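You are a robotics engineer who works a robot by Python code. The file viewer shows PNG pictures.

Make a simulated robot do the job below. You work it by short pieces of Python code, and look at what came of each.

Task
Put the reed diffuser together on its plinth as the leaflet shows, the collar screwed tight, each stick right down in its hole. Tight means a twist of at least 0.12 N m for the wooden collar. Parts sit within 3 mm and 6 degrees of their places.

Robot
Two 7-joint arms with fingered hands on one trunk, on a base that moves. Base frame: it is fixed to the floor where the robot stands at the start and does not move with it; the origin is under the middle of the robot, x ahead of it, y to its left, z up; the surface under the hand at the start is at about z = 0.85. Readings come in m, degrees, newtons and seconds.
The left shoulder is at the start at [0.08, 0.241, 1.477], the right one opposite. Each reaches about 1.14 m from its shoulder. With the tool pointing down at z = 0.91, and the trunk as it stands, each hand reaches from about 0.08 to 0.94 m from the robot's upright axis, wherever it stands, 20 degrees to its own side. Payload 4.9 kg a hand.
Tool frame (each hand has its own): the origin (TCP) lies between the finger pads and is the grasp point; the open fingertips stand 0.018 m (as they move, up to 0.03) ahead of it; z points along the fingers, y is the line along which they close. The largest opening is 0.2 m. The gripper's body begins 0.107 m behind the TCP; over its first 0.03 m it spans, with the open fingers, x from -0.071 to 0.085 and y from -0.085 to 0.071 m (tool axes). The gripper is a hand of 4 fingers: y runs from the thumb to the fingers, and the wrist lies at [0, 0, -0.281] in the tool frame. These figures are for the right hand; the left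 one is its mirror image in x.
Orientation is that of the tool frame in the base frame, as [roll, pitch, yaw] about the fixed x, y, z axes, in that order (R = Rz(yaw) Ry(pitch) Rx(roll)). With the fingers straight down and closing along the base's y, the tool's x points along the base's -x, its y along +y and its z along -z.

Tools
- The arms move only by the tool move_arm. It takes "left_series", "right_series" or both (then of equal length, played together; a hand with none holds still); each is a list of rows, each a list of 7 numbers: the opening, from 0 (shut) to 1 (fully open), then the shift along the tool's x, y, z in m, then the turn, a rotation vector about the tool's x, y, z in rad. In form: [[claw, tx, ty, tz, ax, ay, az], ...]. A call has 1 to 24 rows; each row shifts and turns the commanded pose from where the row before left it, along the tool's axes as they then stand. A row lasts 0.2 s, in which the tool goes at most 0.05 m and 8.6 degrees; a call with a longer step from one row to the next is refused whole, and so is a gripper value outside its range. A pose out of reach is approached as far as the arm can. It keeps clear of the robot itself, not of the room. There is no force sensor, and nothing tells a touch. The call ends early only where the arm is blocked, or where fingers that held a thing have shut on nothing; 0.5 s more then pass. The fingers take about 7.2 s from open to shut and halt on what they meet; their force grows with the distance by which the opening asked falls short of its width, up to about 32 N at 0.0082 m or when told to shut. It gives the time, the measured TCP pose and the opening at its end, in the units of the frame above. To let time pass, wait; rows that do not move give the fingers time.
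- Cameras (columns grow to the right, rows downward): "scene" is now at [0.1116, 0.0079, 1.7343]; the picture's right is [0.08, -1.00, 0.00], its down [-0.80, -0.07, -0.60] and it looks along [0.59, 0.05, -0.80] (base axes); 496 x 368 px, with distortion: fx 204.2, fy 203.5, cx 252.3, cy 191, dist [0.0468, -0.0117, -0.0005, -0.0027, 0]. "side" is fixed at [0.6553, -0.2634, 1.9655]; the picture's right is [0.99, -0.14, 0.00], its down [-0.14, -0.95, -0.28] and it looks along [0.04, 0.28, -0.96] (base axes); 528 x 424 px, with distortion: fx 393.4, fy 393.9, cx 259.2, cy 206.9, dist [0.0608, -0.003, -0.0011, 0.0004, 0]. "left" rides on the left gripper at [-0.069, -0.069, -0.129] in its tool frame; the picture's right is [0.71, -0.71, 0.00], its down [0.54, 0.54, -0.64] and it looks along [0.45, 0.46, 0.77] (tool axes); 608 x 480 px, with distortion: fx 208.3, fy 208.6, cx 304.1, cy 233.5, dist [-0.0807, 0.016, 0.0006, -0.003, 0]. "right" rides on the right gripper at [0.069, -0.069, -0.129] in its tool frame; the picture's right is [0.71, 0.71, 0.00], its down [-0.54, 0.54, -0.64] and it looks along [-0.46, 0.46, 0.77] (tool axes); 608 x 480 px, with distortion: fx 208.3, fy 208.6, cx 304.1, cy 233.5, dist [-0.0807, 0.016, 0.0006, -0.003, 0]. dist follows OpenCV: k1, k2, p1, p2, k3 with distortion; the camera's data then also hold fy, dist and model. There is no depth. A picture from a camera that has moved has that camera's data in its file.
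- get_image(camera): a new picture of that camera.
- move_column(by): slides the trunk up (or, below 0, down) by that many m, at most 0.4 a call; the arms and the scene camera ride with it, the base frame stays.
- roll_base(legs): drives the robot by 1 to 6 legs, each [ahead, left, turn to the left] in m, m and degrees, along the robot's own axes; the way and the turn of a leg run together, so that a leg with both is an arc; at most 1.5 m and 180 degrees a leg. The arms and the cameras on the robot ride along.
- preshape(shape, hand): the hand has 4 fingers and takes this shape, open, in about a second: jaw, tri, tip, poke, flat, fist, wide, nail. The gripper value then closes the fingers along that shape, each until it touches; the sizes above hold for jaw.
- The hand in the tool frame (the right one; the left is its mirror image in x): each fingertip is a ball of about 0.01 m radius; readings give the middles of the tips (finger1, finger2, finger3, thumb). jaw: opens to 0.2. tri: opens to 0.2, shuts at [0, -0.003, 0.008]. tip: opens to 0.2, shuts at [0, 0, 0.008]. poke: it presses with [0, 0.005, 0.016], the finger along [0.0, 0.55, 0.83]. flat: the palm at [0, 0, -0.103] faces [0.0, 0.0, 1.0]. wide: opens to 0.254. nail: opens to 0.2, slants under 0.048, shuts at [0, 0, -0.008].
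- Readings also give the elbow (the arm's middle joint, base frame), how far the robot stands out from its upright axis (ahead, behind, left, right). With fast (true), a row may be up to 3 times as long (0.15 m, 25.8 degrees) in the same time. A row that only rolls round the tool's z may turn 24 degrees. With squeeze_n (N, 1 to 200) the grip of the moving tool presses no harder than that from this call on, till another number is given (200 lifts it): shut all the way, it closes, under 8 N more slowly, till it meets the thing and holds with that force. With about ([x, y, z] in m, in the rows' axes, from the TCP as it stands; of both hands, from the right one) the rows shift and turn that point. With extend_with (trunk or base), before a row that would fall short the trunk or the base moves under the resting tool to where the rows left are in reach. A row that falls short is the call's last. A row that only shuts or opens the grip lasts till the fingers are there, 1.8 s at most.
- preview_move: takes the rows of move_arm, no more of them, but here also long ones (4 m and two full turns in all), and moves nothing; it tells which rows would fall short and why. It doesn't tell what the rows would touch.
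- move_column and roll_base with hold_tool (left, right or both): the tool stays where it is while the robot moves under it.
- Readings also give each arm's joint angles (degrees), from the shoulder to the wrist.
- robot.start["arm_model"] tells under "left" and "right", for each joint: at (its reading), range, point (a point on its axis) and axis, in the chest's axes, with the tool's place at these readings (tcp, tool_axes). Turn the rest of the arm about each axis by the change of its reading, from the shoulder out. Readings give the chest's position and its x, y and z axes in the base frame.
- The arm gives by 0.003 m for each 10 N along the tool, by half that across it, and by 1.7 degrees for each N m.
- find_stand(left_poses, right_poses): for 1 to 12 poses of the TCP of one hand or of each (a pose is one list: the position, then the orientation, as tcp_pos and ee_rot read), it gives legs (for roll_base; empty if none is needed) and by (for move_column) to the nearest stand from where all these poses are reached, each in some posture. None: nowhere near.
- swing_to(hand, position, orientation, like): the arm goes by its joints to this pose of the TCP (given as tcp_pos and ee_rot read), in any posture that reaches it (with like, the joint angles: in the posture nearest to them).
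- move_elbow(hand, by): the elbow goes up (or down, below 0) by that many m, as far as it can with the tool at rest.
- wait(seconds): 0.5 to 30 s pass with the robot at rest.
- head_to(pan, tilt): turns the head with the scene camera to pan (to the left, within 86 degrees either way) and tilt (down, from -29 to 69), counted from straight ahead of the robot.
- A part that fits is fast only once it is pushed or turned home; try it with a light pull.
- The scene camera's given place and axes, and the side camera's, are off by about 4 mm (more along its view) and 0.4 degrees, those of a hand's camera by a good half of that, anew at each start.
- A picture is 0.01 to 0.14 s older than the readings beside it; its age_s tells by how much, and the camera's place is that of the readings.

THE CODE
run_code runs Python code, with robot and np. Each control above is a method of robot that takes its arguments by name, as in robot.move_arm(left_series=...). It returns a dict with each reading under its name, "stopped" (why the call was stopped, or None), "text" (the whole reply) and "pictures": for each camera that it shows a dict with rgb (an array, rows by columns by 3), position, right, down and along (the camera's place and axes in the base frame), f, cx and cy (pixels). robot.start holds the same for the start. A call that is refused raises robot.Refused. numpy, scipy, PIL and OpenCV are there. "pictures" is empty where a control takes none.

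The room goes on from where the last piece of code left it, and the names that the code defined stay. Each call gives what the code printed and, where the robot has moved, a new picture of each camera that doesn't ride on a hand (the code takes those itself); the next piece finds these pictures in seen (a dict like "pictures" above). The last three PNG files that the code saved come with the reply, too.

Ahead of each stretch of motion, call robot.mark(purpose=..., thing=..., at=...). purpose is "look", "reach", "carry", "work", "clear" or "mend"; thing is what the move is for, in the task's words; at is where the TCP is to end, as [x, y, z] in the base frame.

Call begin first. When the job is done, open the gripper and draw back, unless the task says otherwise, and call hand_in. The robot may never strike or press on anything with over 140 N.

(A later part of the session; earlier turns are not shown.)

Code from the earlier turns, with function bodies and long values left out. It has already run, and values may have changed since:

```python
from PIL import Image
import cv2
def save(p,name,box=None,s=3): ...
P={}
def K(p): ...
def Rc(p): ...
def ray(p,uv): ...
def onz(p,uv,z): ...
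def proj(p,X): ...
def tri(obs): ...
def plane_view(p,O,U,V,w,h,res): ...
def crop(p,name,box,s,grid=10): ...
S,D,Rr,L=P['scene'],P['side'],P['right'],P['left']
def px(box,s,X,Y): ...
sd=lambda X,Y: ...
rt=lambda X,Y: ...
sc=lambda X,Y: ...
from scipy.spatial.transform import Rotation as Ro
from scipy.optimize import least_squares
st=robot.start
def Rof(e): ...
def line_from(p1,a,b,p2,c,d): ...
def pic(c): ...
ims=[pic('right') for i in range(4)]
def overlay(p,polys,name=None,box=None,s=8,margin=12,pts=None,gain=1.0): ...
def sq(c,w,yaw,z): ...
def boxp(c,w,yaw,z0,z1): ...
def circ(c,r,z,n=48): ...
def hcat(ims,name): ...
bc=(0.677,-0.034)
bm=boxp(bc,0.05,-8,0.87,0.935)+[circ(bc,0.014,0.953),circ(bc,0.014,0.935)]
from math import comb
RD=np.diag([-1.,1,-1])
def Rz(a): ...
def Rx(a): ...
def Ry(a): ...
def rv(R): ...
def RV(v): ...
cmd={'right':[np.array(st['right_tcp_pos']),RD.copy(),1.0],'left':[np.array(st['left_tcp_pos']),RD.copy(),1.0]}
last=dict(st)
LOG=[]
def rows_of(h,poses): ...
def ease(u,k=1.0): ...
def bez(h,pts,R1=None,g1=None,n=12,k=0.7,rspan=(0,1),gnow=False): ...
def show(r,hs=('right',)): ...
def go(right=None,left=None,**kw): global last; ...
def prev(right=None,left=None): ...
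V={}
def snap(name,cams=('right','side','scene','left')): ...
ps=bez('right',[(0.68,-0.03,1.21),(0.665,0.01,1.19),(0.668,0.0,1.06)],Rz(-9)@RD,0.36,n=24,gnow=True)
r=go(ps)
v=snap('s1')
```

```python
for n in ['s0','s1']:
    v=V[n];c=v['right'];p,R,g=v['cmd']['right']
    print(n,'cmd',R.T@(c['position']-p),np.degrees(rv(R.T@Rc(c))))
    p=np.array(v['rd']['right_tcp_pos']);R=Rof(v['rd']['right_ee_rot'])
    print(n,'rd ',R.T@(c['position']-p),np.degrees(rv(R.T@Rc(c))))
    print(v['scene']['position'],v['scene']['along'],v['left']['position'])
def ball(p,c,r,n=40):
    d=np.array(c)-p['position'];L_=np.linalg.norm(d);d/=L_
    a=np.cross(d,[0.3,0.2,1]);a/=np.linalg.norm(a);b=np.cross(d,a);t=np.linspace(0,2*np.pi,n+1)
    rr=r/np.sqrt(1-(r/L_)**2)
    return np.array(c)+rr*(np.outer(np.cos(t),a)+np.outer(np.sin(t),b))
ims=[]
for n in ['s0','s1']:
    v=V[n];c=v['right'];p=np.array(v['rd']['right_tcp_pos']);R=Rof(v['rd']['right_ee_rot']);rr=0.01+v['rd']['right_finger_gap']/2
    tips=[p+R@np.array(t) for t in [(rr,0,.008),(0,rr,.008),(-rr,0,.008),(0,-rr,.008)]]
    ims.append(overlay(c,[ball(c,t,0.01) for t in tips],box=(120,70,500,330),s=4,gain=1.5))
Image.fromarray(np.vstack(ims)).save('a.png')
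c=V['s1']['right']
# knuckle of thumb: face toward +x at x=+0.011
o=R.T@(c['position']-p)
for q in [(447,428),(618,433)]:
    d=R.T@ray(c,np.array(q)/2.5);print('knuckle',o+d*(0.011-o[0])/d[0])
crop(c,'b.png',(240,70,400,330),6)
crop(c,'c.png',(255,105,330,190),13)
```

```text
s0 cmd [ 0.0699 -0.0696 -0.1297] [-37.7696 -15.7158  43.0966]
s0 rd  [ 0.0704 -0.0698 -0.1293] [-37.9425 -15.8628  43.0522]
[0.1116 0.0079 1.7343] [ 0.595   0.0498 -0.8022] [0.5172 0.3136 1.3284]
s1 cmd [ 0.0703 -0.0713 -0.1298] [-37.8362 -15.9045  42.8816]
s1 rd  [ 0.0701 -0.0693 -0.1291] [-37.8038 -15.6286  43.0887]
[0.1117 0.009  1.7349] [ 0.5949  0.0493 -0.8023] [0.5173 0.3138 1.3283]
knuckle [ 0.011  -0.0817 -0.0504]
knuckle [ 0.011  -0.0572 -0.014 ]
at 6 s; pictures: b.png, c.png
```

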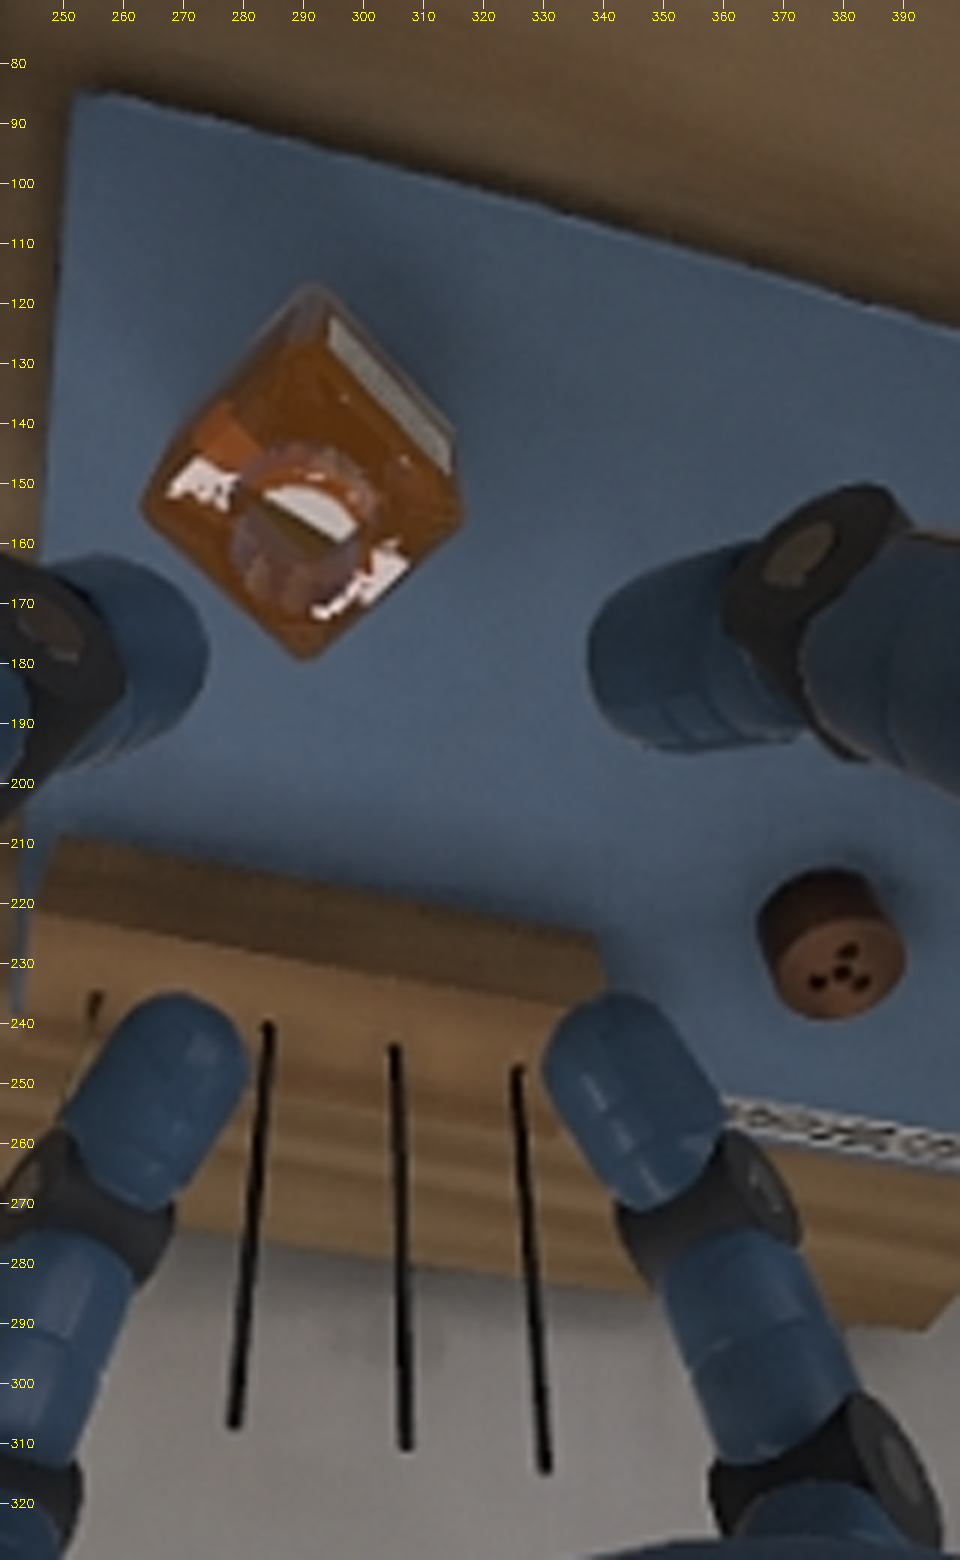

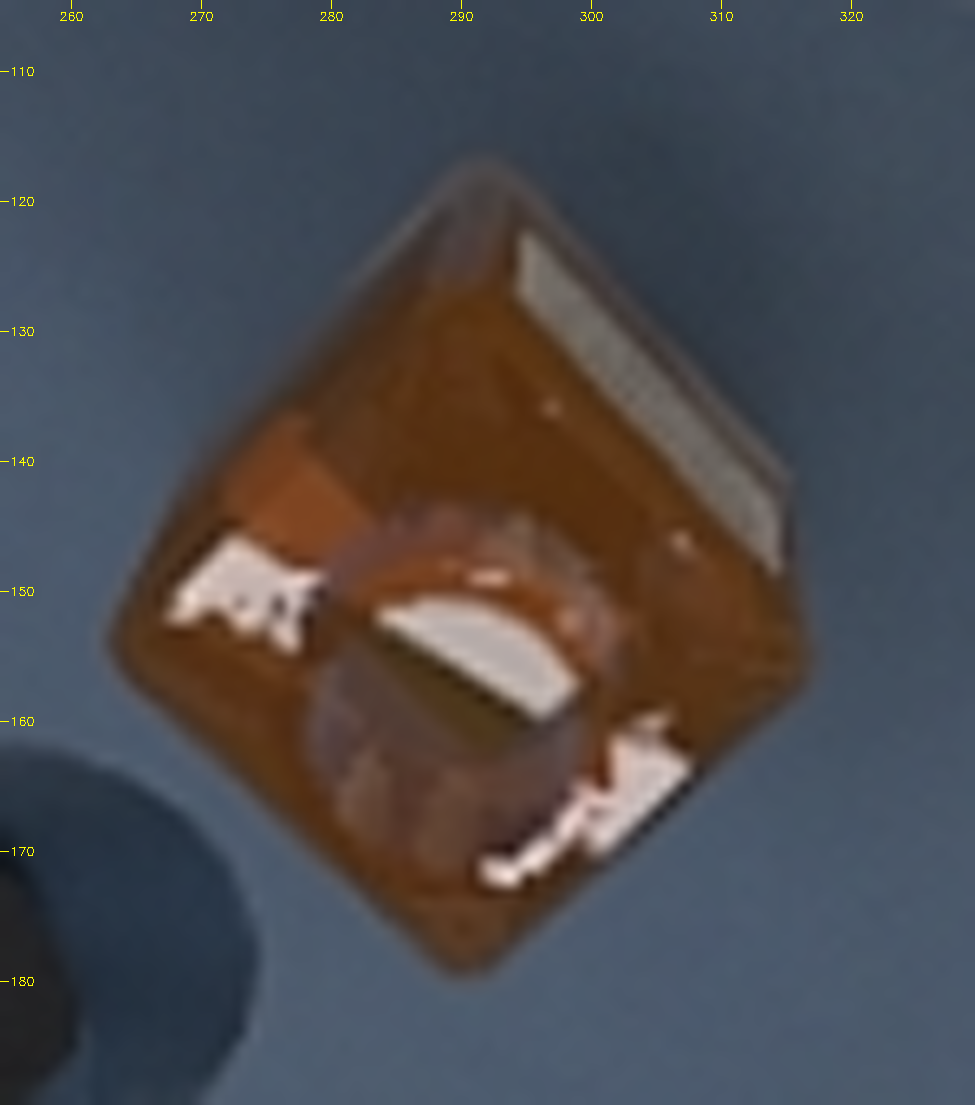

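View /workdir/runs/start0/a.png

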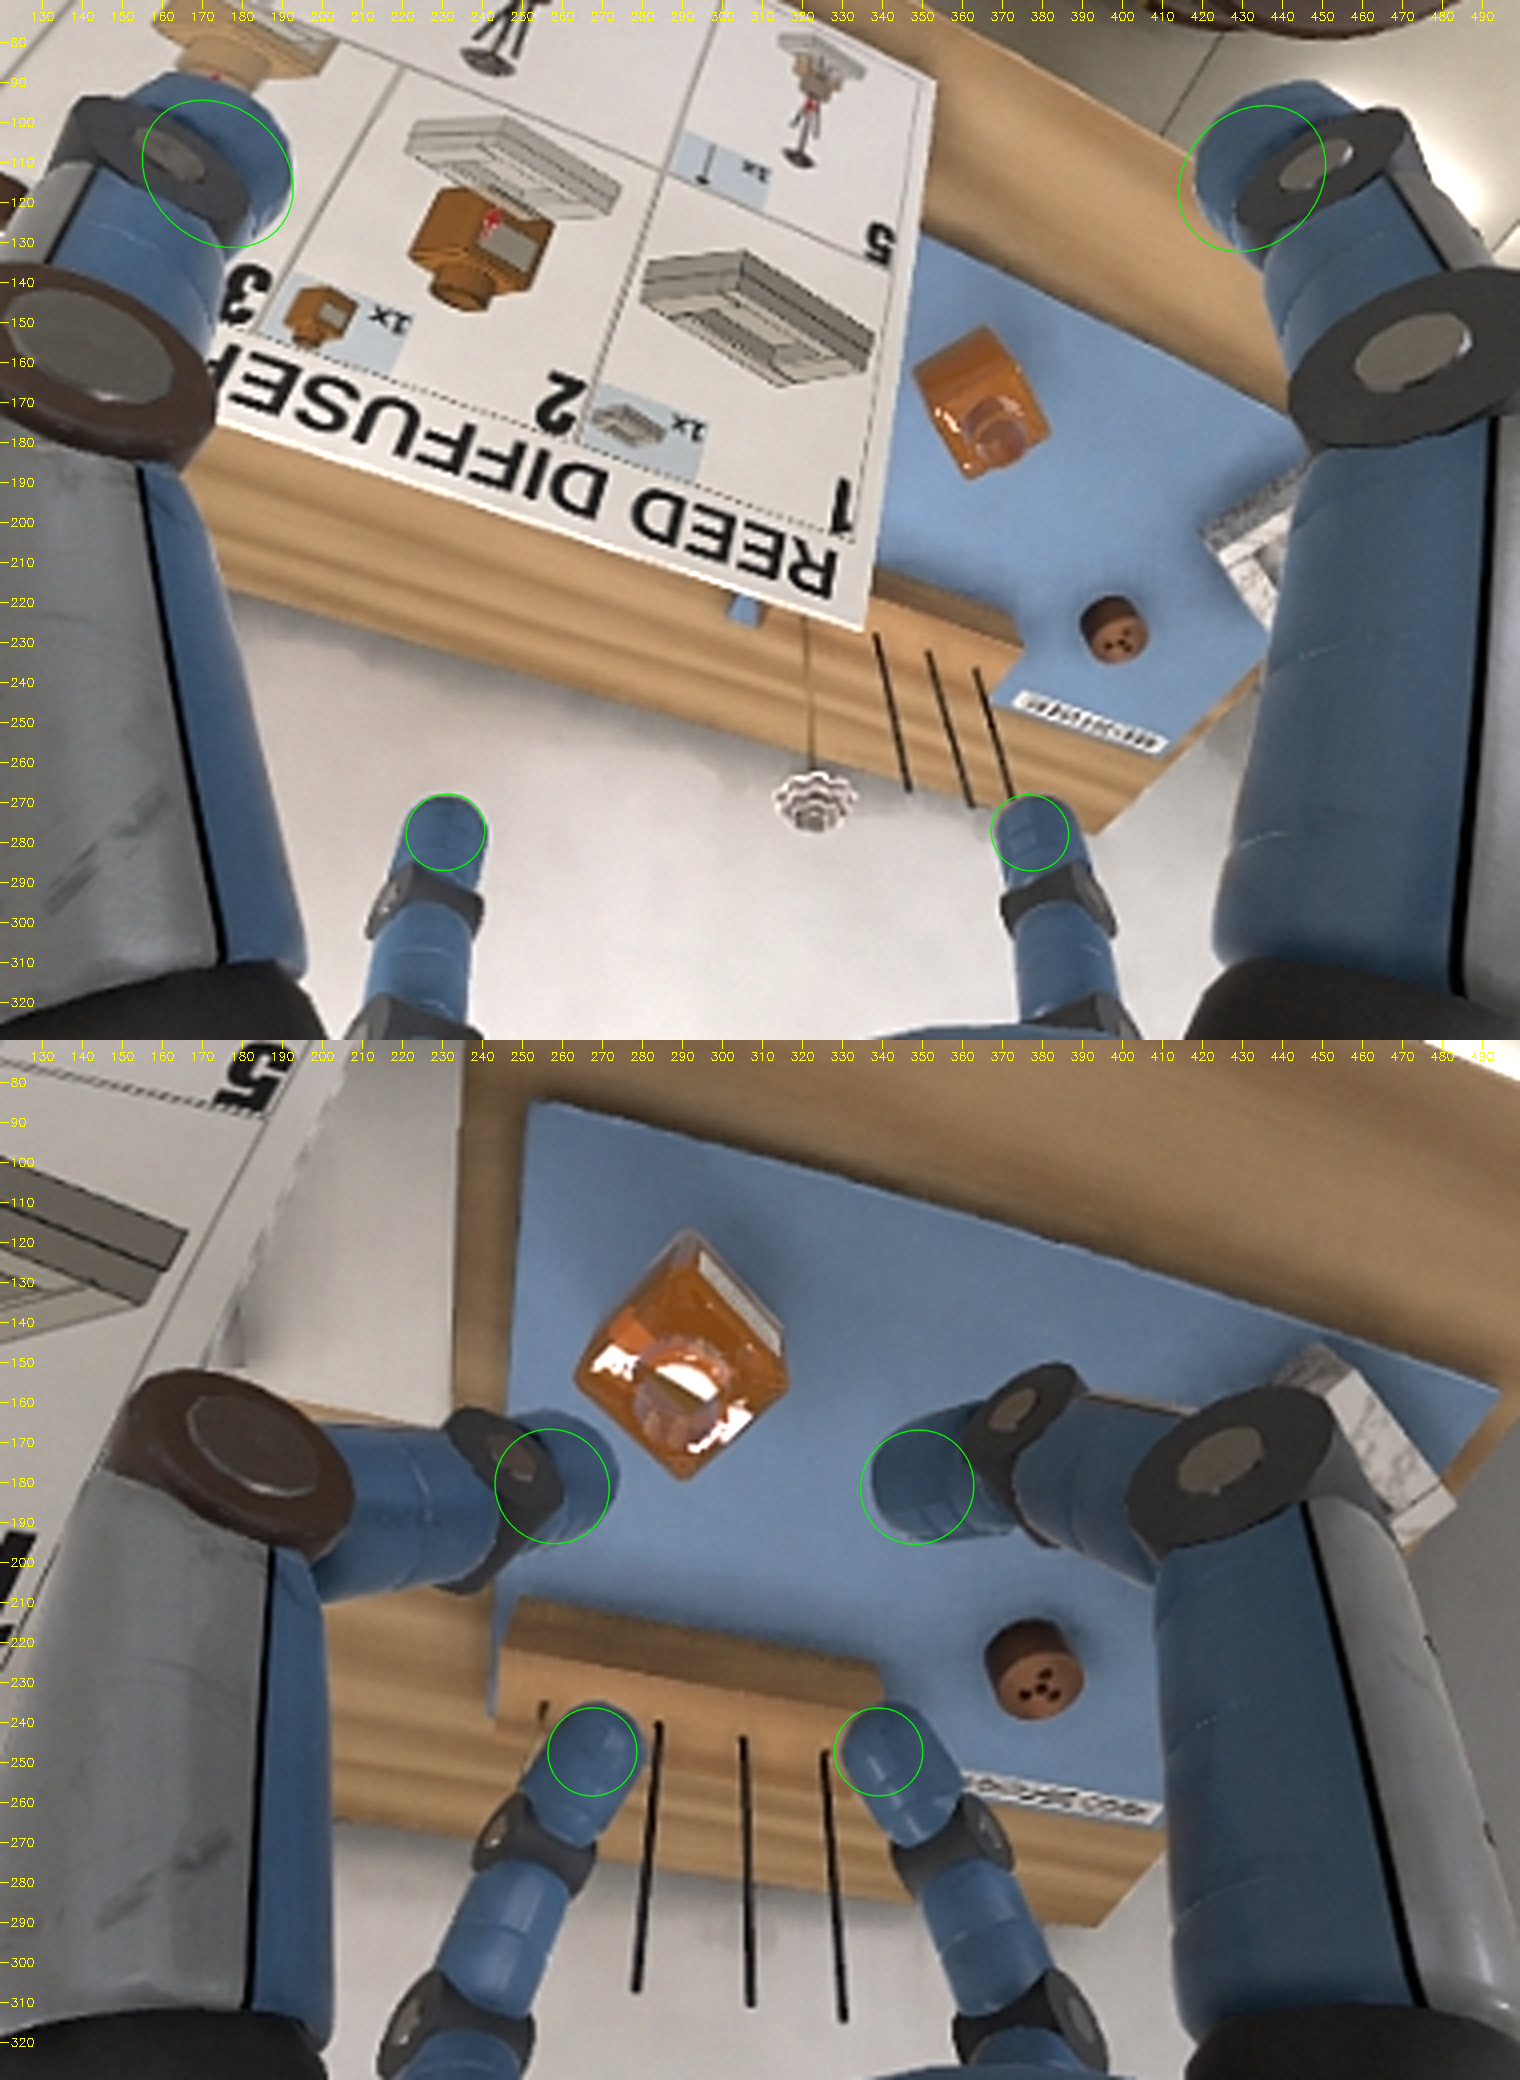

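```python
from scipy.ndimage import map_coordinates, gaussian_filter1d
from scipy.spatial import ConvexHull
def mount(h):
    ps=[];rs=[]
    for v in V.values():
        if h not in v: continue
        c=v[h];p=np.array(v['rd'][h+'_tcp_pos']);R=Rof(v['rd'][h+'_ee_rot'])
        ps.append(R.T@(c['position']-p));rs.append(rv(R.T@Rc(c)))
    return np.mean(ps,0),RV(np.mean(rs,0))
MT={h:mount(h) for h in ['left','right']}
def orth(R): return Ro.from_matrix(R).as_matrix()
def toolpose(v,h='right'):
    c=v[h];R=orth(Rc(c))@MT[h][1].T;return c['position']-R@MT[h][0],R
CAL={c:np.zeros(6) for c in ['left','right','side','scene']}
def cc(n,c,cal=None):
    p=dict(V[n][c]);x=CAL[c] if cal is None else cal
    R=orth(Rc(p));p['position']=p['position']+R@x[:3];R=R@RV(x[3:]);p['right'],p['down'],p['along']=R.T;return p
def proj(p,X):
    Y=(np.array(X,float).reshape(-1,3)-p['position'])@Rc(p);x=Y[:,0]/Y[:,2];y=Y[:,1]/Y[:,2];k1,k2,p1,p2,k3=p['dist'];r2=x*x+y*y
    f=1+r2*(k1+r2*(k2+r2*k3))
    return np.c_[p['f']*(x*f+2*p1*x*y+p2*(r2+2*x*x))+p['cx'],p['fy']*(y*f+p1*(r2+2*y*y)+2*p2*x*y)+p['cy']]
def hull(uv): return uv[ConvexHull(uv).vertices]
def sdist(H,E):
    T=np.roll(H,-1,0)-H;T/=np.linalg.norm(T,axis=1)[:,None]+1e-12;N=np.c_[T[:,1],-T[:,0]]
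    return (E@N.T-(H*N).sum(1)).max(1)
def resample(H,step=1.0,closed=True):
    Q=np.vstack([H,H[:1]]) if closed else H
    s=np.r_[0,np.cumsum(np.linalg.norm(np.diff(Q,axis=0),axis=1))];t=np.arange(0.3,s[-1]-.3,step)
    f=lambda t:np.c_[np.interp(t,s,Q[:,0]),np.interp(t,s,Q[:,1])]
    T=f(t+.3)-f(t-.3);T/=np.linalg.norm(T,axis=1)[:,None];return f(t),np.c_[T[:,1],-T[:,0]]
def edges(img,Q,N,rng=2.5,thr=4,w=None,sign=0):
    t=np.arange(-rng-.5,rng+.51,0.1);XY=Q[:,None]+N[:,None]*t[None,:,None]
    x0,y0=[max(0,int(XY[...,i].min())-6) for i in (0,1)];x1,y1=[int(XY[...,i].max())+7 for i in (0,1)]
    sub=img[y0:y1,x0:x1].astype(float)
    pr=np.stack([map_coordinates(sub[...,k],[XY[...,1]-y0,XY[...,0]-x0],order=3,mode='nearest') for k in range(3)],-1)
    g=gaussian_filter1d(pr,5,axis=1,order=1,mode='nearest')*10
    m=np.linalg.norm(g,axis=2) if w is None else g@np.array(w,float)
    i=m.argmax(1);ok=(i>5)&(i<len(t)-6)&(m.max(1)>thr)
    return (Q+N*t[i][:,None])[ok]
def drawfit(p,Hs,Es,s=8,margin=8,gain=1.4,box=None):
    if box is None:
        al=np.vstack(Hs);H_,W=p['rgb'].shape[:2]
        box=(max(0,int(al[:,0].min()-margin)),max(0,int(al[:,1].min()-margin)),min(W,int(al[:,0].max()+margin)),min(H_,int(al[:,1].max()+margin)))
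    im=np.ascontiguousarray(np.clip(crop(p,None,box,s)*gain,0,255).astype(np.uint8))
    for H in Hs: cv2.polylines(im,[((H-np.array(box[:2])+.5)*s*16).astype(np.int32)],True,(0,255,0),1,cv2.LINE_AA,4)
    for E in Es:
        for e in E: cv2.circle(im,tuple(int(a) for a in (e-np.array(box[:2])+.5)*s),1,(255,0,0),-1)
    return im
# fingertip edges
def tipc(n,i,h='right'):
    p,R=toolpose(V[n],h);rr=0.01+0.1*V[n]['cmd'][h][2]
    return p+R@np.array([(rr,0,.008),(0,rr,.008),(-rr,0,.008),(0,-rr,.008)][i])
TE={}
spec={('s0',0):((-0.75,-0.65),60,(4,-5)),('s0',3):((0.75,-0.65),60,(0,-6)),('s0',1):((-.15,-1),80,(1,0)),('s0',2):((.15,-1),80,(0.5,0)),
      ('s1',0):((-1,0.2),70,(2.5,-1.5)),('s1',3):((0.9,-0.3),65,(2,-3)),('s1',1):((-.45,-.9),75,(2,-1)),('s1',2):((.45,-.9),75,(2,-1))}
for (n,i),(d,a,off) in spec.items():
    c=cc(n,'right');Q,N=resample(hull(proj(c,ball(c,tipc(n,i),0.01))));d=np.array(d)/np.linalg.norm(d)
    k=N@d>np.cos(np.radians(a));TE[n,i]=edges(c['rgb'],Q[k]+off,N[k],2.5)
def tipres(cal,rad,keys=None):
    out=[]
    for (n,i),E in TE.items():
        c=cc(n,'right',cal);out.append(sdist(hull(proj(c,ball(c,tipc(n,i),rad))),E))
    return out
f=lambda x:np.r_[np.concatenate(tipres(x[:6],x[6]))/1.5,x[:3]/0.0025,x[3:6]/0.004]
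s=least_squares(f,np.r_[np.zeros(6),0.01],loss='soft_l1',x_scale=1e-3);print(s.x*1e3,[np.round(np.sqrt((e**2).mean()),2) for e in tipres(s.x[:6],s.x[6])])
CAL['right']=s.x[:6]
ims=[drawfit(cc(n,'right'),[hull(proj(cc(n,'right'),ball(cc(n,'right'),tipc(n,i),s.x[6])))],[E],s=5) for (n,i),E in TE.items()]
hcat(ims,'a.png')
def rsq(c,w,yaw,z,rc):
    out=[]
    for k in range(4):
        for a in np.linspace(0,90,5):
            out.append(Rz(90*k)@(np.array([w/2-rc,w/2-rc,0])+rc*np.array([np.cos(np.radians(a)),np.sin(np.radians(a)),0])))
    return np.array(out)@Rz(yaw).T+np.array([c[0],c[1],z])
def bot(x): return np.vstack([rsq(x[:2],x[3],x[2],x[4],0.003),rsq(x[:2],x[3],x[2],x[5],0.003)])
def col(x): return np.vstack([circ(x[:2],x[2],x[3])[:-1],circ(x[:2],x[2],x[4])[:-1]])
def fitconv(model,x0,views,scale,rngs=(4,2,1.5),w=None,prior=None,mask=None,s=8,name='b.png',thr=4):
    x=np.array(x0,float);cs=[cc(*v) for v in views]
    for rg in rngs:
        Es=[]
        for j,c in enumerate(cs):
            Q,N=resample(hull(proj(c,model(x))))
            if mask is not None: k=mask(j,Q,N);Q,N=Q[k],N[k]
            Es.append(edges(c['rgb'],Q,N,rg,thr,w=w))
        f=lambda x:np.concatenate([sdist(hull(proj(c,model(x))),E) for c,E in zip(cs,Es)]+([prior(x)] if prior else []))
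        r=least_squares(f,x,loss='soft_l1',f_scale=0.3,x_scale=scale);x=r.x
    print(x,'med',np.median(np.abs(r.fun)))
    if name: hcat([drawfit(c,[hull(proj(c,model(x)))],[E],s=s) for c,E in zip(cs,Es)],name)
    return x,Es
xb,Eb=fitconv(bot,[0.676,-0.026,-9,0.048,0.873,0.935],[('s0','right'),('s1','right')],[1e-3,1e-3,1,1e-3,1e-3,1e-3],w=(-.5,.3,.8))
xc,Ec=fitconv(col,[0.704,0.192,0.019,0.873,0.897],[('s0','right'),('s1','right')],1e-3,name='c.png',s=14)
```

```text
[-1.6906  0.8431  3.2167  1.7847  0.6588 -0.254  10.4189] [np.float64(0.26), np.float64(0.26), np.float64(0.28), np.float64(0.25), np.float64(0.28), np.float64(0.4), np.float64(0.41), np.float64(0.88)]
[  0.6769  -0.0197 -10.438    0.0504   0.862    0.9208] med 0.23896474423587222
[0.7053 0.1988 0.0204 0.8617 0.8887] med 0.097602138554862
at 6 s; pictures: a.png, b.png, c.png
```

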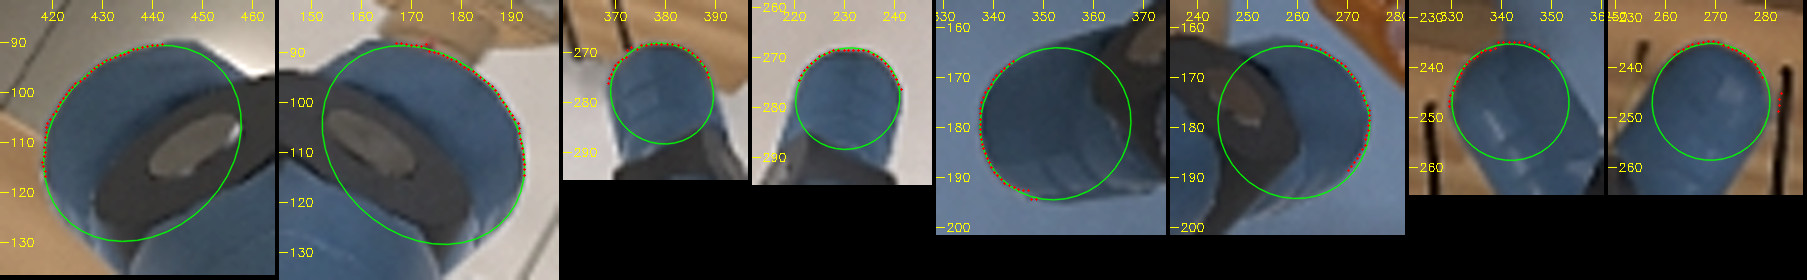

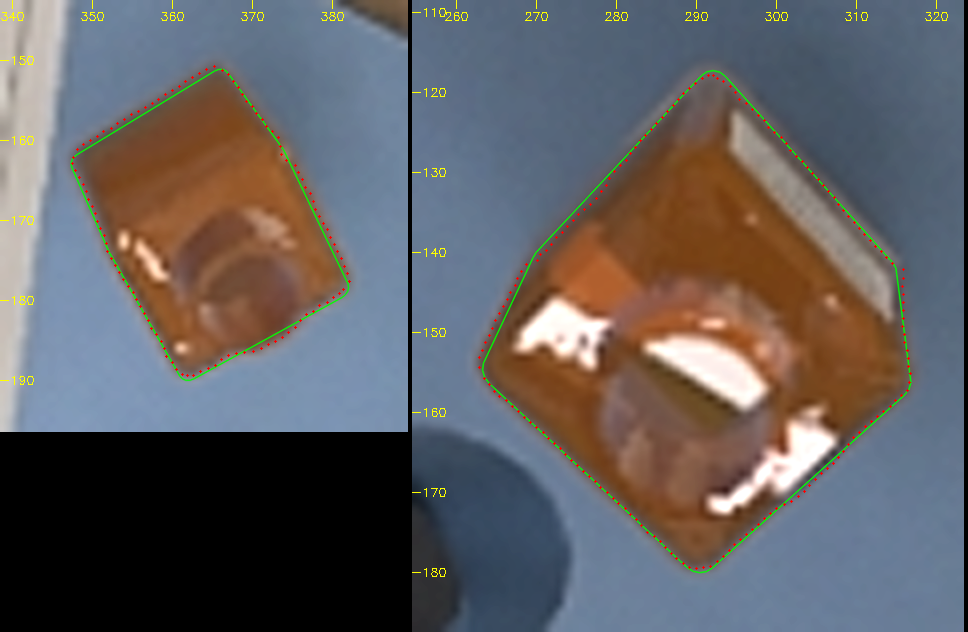

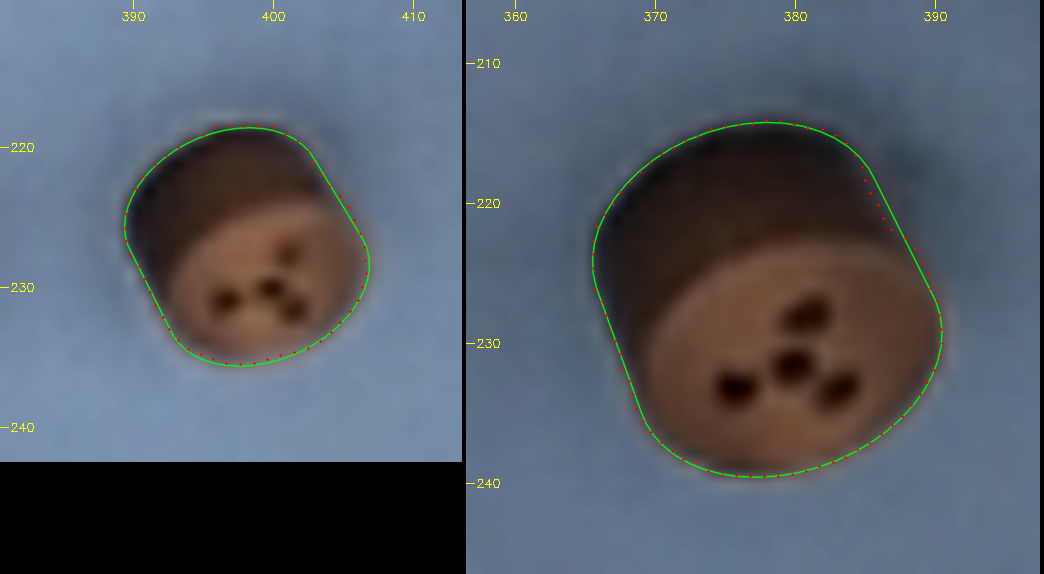

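```python
c0,c1=cc('s0','right'),cc('s1','right')
print(tri([(c0,np.array([886,224])/2.5-.5),(c1,np.array([594,37])/2.5-.5)]))
E_=line_from(c1,np.array([594,37])/2.5-.5,np.array([430,372])/2.5-.5,c0,np.array([886,224])/2.5-.5,rt(251,685));print(E_)
ed=np.array([E_[0]+(E_[1]-E_[0])*t for t in np.linspace(0,1,100)])
ps=bez('right',[(0.674,-0.008,0.99),(0.6769,-0.0185,0.965),(0.6769,-0.018,0.945)],Rz(-10.4)@RD,0.34,n=9)
for q,Q,g in ps+[(np.array([0.6769,-0.018,0.915]),ps[-1][1],0.34)]:
    k=q+np.array([0,-.002,0])+Q@np.array([0,-0.0815,-0.05]);b=q+Q@np.array([0,-0.05,-0.12])
    print(q,round(np.linalg.norm(ed-k,axis=1).min()-0.014,4),round(np.linalg.norm(ed-b,axis=1).min()-0.021,4))
```

```text
(array([ 0.5941, -0.1541,  0.8523]), [array([-0.1 ,  0.14]), array([ 0.05, -0.32])])
[array([ 0.5938, -0.1541,  0.8519]), array([ 0.7343, -0.0931,  1.1142])]
[ 0.669  -0.0014  1.0484] 0.0504 0.0795
[ 0.6706 -0.0039  1.0305] 0.0415 0.0688
[ 0.6723 -0.007   1.0107] 0.0318 0.0592
[ 0.674  -0.0105  0.992 ] 0.023 0.0504
[ 0.6753 -0.0137  0.9763] 0.016 0.0433
[ 0.6762 -0.0161  0.964 ] 0.0115 0.0382
[ 0.6767 -0.0175  0.9548] 0.009 0.035
[ 0.6769 -0.018   0.9485] 0.0082 0.0333
[ 0.6769 -0.018   0.945 ] 0.0082 0.0327
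[ 0.6769 -0.018   0.915 ] 0.0132 0.0294
at 6 s; pictures: none, as the robot has not moved
```

```python
ps=bez('right',[(0.673,-0.004,0.97),(0.6769,-0.018,0.945),(0.6769,-0.018,0.913)],Rz(-10.4)@RD,0.34,n=11)
r=go(ps);v=snap('s2');print(toolpose(v))
save(v['right'],'a.png',None,2.2)
c=cc('s2','right')
overlay(c,boxp(xb[:2],xb[3],xb[2],xb[4],xb[5])+[circ(xb[:2],.014,.94),circ(xb[:2],.014,.921)],'b.png',s=6,margin=25,gain=1.5)
```

```text
t 8.4 stopped None chest [0.0058, 0.0019, 1.4781]
right pos [0.6765, -0.0204, 0.9142] rot [-179.7, 0.1, 169.5] gap 0.0674 | err mm [-0.4 -2.4  1.2] deg [-0.31 -0.04 -0.1 ]
  tips [[0.0443, -0.0007, 0.0083], [0.0005, 0.0438, 0.0077], [-0.0433, 0.0, 0.0076], [-0.0001, -0.0432, 0.0084]] 
  q [24.5, 63.7, -96.7, 85.1, 63.7, -81.9, -15.5] elbow [0.4609, -0.3688, 1.2767]
(array([ 0.6771, -0.0201,  0.9149]), array([[-0.9835,  0.1808, -0.0006],
       [ 0.1808,  0.9835, -0.0038],
       [-0.0001, -0.0038, -1.    ]]))
at 8 s; pictures: scene, side, a.png, b.png
```

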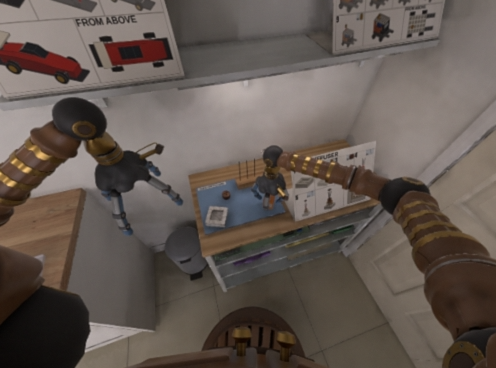

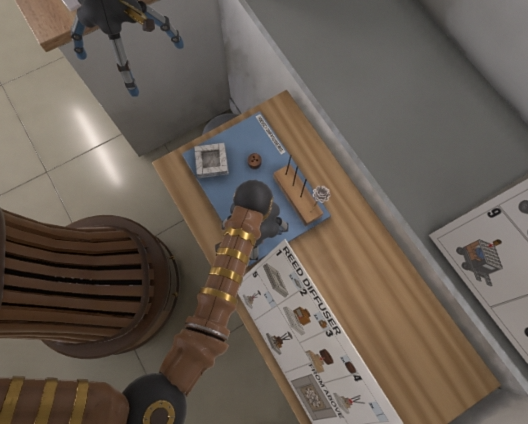

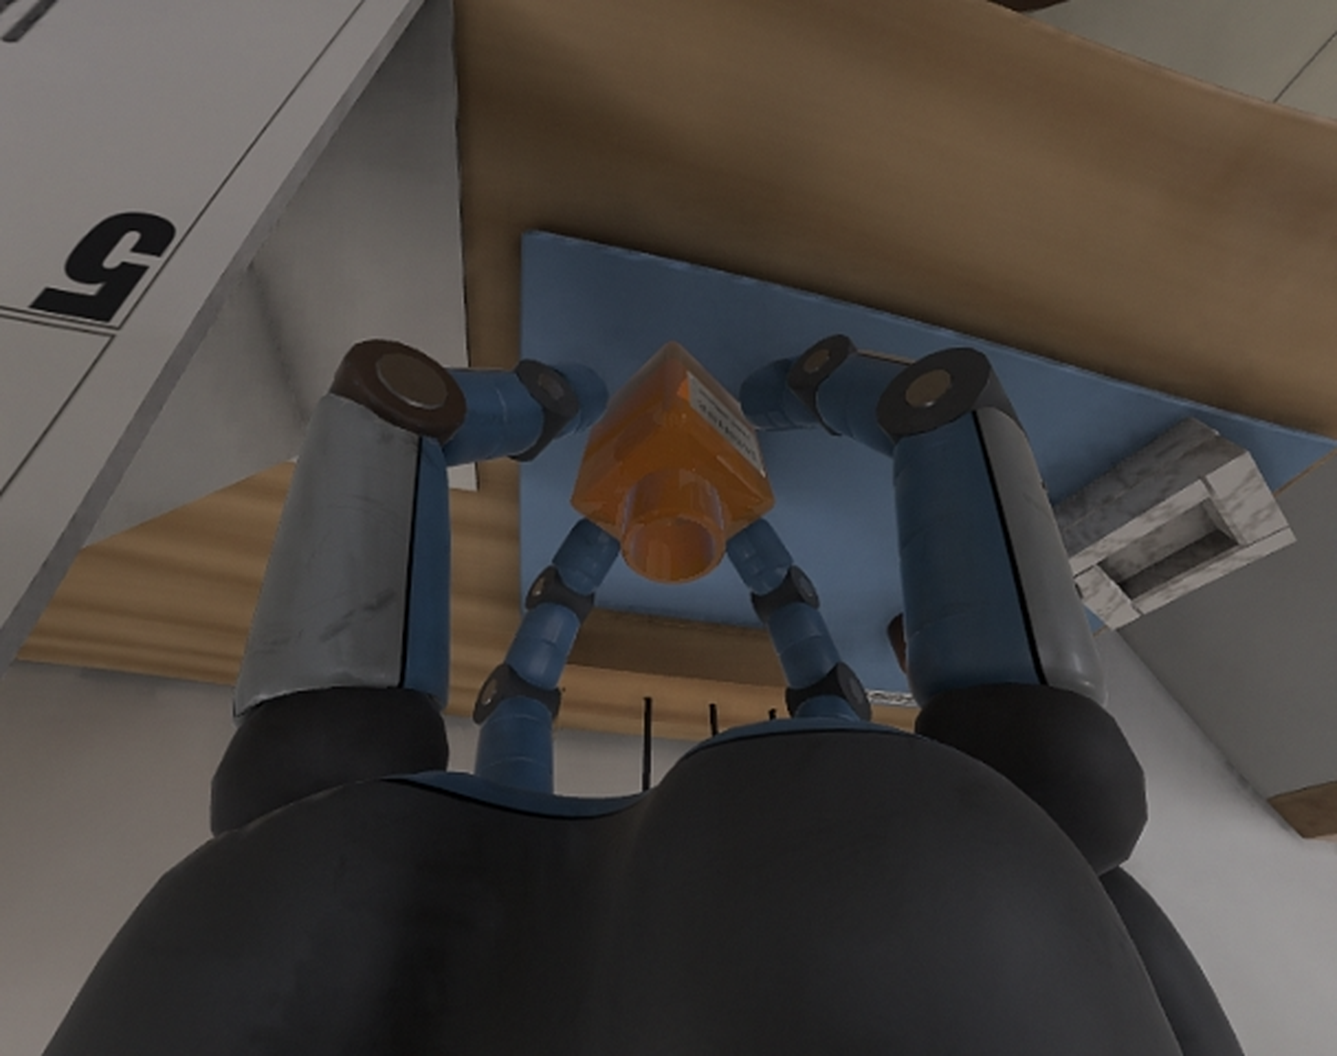

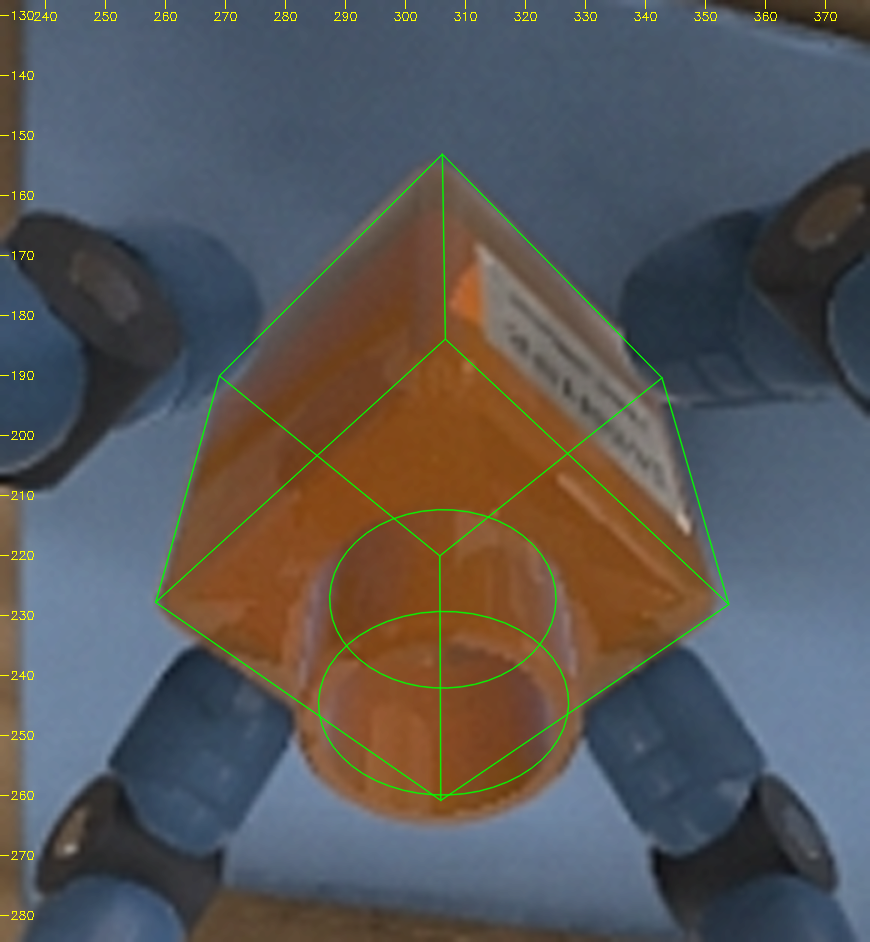

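```python
p,R,g=cmd['right']
r=go([(p,R,0.0)],squeeze_n=16);v=snap('s3');print(toolpose(v))
c2=cc('s2','right')
def segs(Pq): return [(Pq[i],Pq[i+1]) for i in range(len(Pq)-1)]
def plin(x): # x,y,yaw,w,wi,ztop,z0
    return [sq(x[:2],x[3],x[2],x[5]),sq(x[:2],x[4],x[2],x[5]),sq(x[:2],x[3],x[2],x[6])]
xp=np.array([0.580,0.217,-1,0.092,0.053,0.891,0.861])
hcat([overlay(cc('s2','right'),plin(xp),s=6,gain=1.5),overlay(cc('s1','right'),plin(xp),s=6,gain=1.5),overlay(cc('s0','right'),plin(xp),s=6,gain=1.5)],'a.png')
hcat([overlay(cc('s2','side'),plin(xp),s=10),overlay(cc('s2','scene'),plin(xp),s=12)],'b.png')
overlay(cc('s3','right'),boxp(xb[:2],xb[3],xb[2],xb[4],xb[5])+[circ(xb[:2],.016,.942),circ(xb[:2],.016,.921)],'c.png',s=6,margin=25,gain=1.5)
```

```text
t 10.0 stopped None chest [0.0057, 0.0018, 1.478]
right pos [0.6763, -0.0205, 0.914] rot [-179.7, 0.1, 169.5] gap 0.0469 | err mm [-0.6 -2.5  1. ] deg [-0.31 -0.04 -0.1 ]
  tips [[0.0323, 0.0005, 0.0071], [0.0006, 0.0342, 0.0084], [-0.0318, -0.0002, 0.0068], [0.0002, -0.0326, 0.0076]] 
  q [24.5, 63.7, -96.7, 85.2, 63.7, -81.9, -15.5] elbow [0.4609, -0.3688, 1.2767]
(array([ 0.6769, -0.0201,  0.9148]), array([[-0.9836,  0.1805,  0.0001],
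       [ 0.1805,  0.9836, -0.0037],
       [-0.0008, -0.0036, -1.    ]]))
at 10 s; pictures: scene, side, b.png, c.png
```

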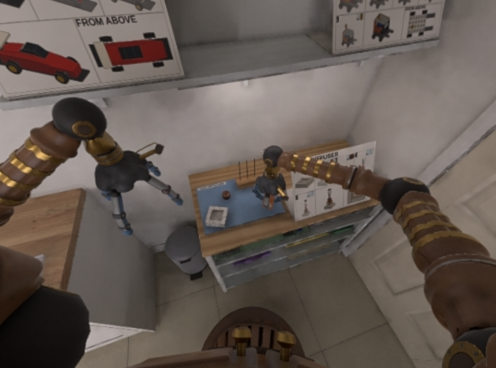

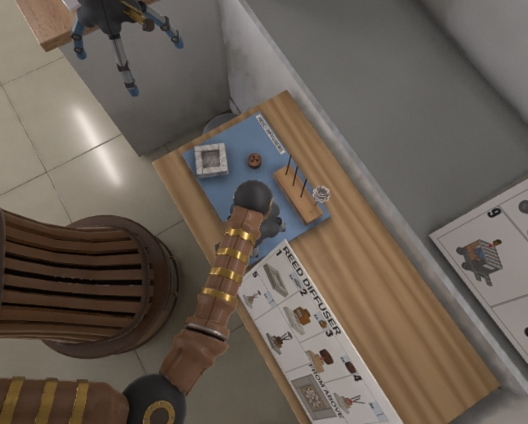

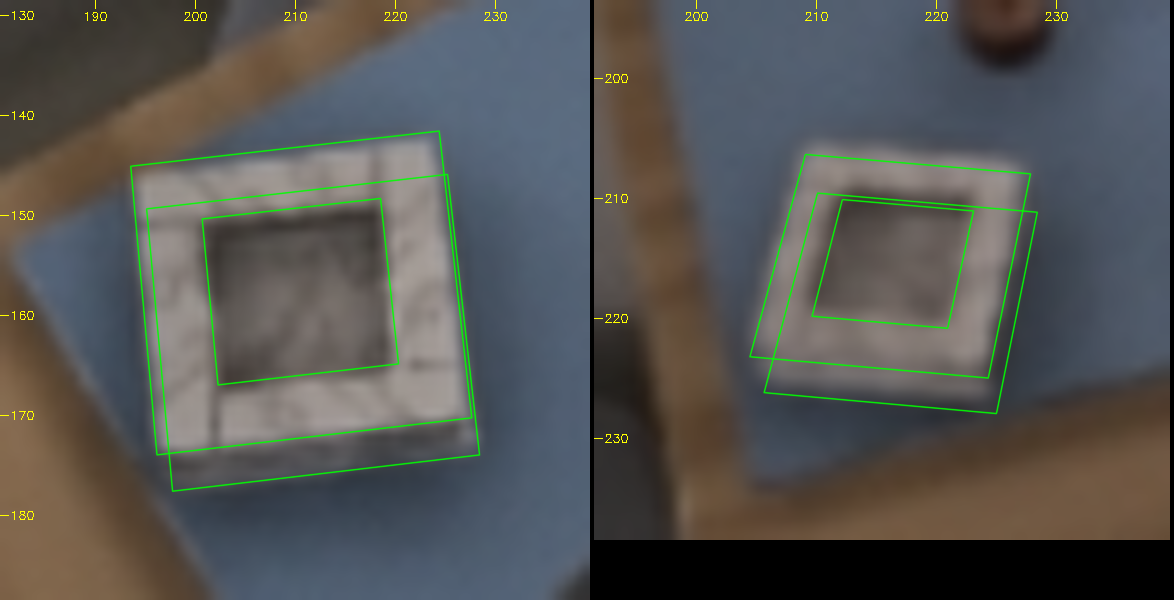

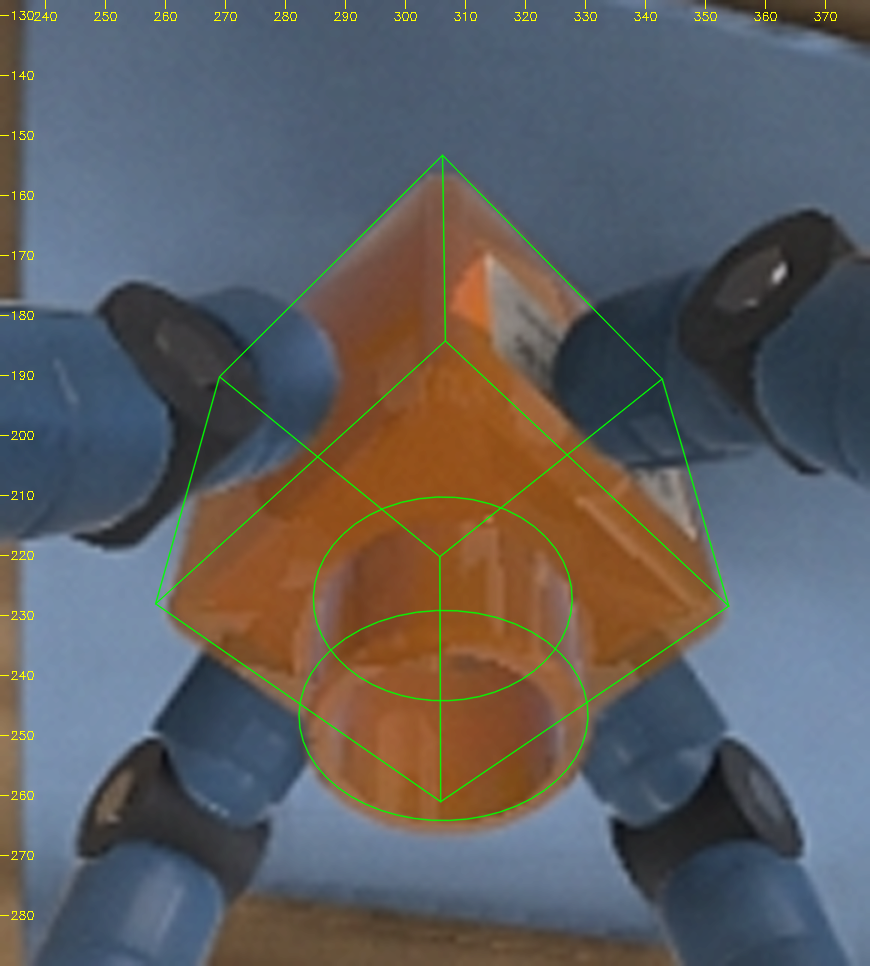

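```python
robot.mark(purpose='carry',thing='bottle',at=[0.580,0.217,0.929])
ps=bez('right',[(0.677,-0.008,0.965),(0.62,0.13,0.99),(0.580,0.219,0.985),(0.580,0.219,0.965)],Rz(-1)@RD,0.0,n=17,k=1)
r=go(ps);v=snap('s4');print(toolpose(v))
save(v['right'],'a.png',None,2)
overlay(cc('s4','right'),plin(xp),'b.png',s=7,margin=25,gain=1.4)
```

```text
t 13.9 stopped None chest [0.0072, 0.0032, 1.475]
right pos [0.5781, 0.2169, 0.964] rot [-180.0, 0.1, 178.8] gap 0.0469 | err mm [-1.9 -2.1 -1. ] deg [-0.  -0.1 -0.2]
  tips [[0.0323, 0.0005, 0.0071], [0.0006, 0.0342, 0.0084], [-0.0318, -0.0002, 0.0068], [0.0002, -0.0326, 0.0076]] 
  q [-1.5, 66.3, -90.8, 80.8, 66.4, -85.5, -5.4] elbow [0.4882, -0.1881, 1.2935]
(array([0.579 , 0.2177, 0.9643]), array([[-0.9998,  0.0223,  0.0012],
       [ 0.0223,  0.9998, -0.0007],
       [-0.0012, -0.0006, -1.    ]]))
at 14 s; pictures: scene, side, a.png, b.png
```

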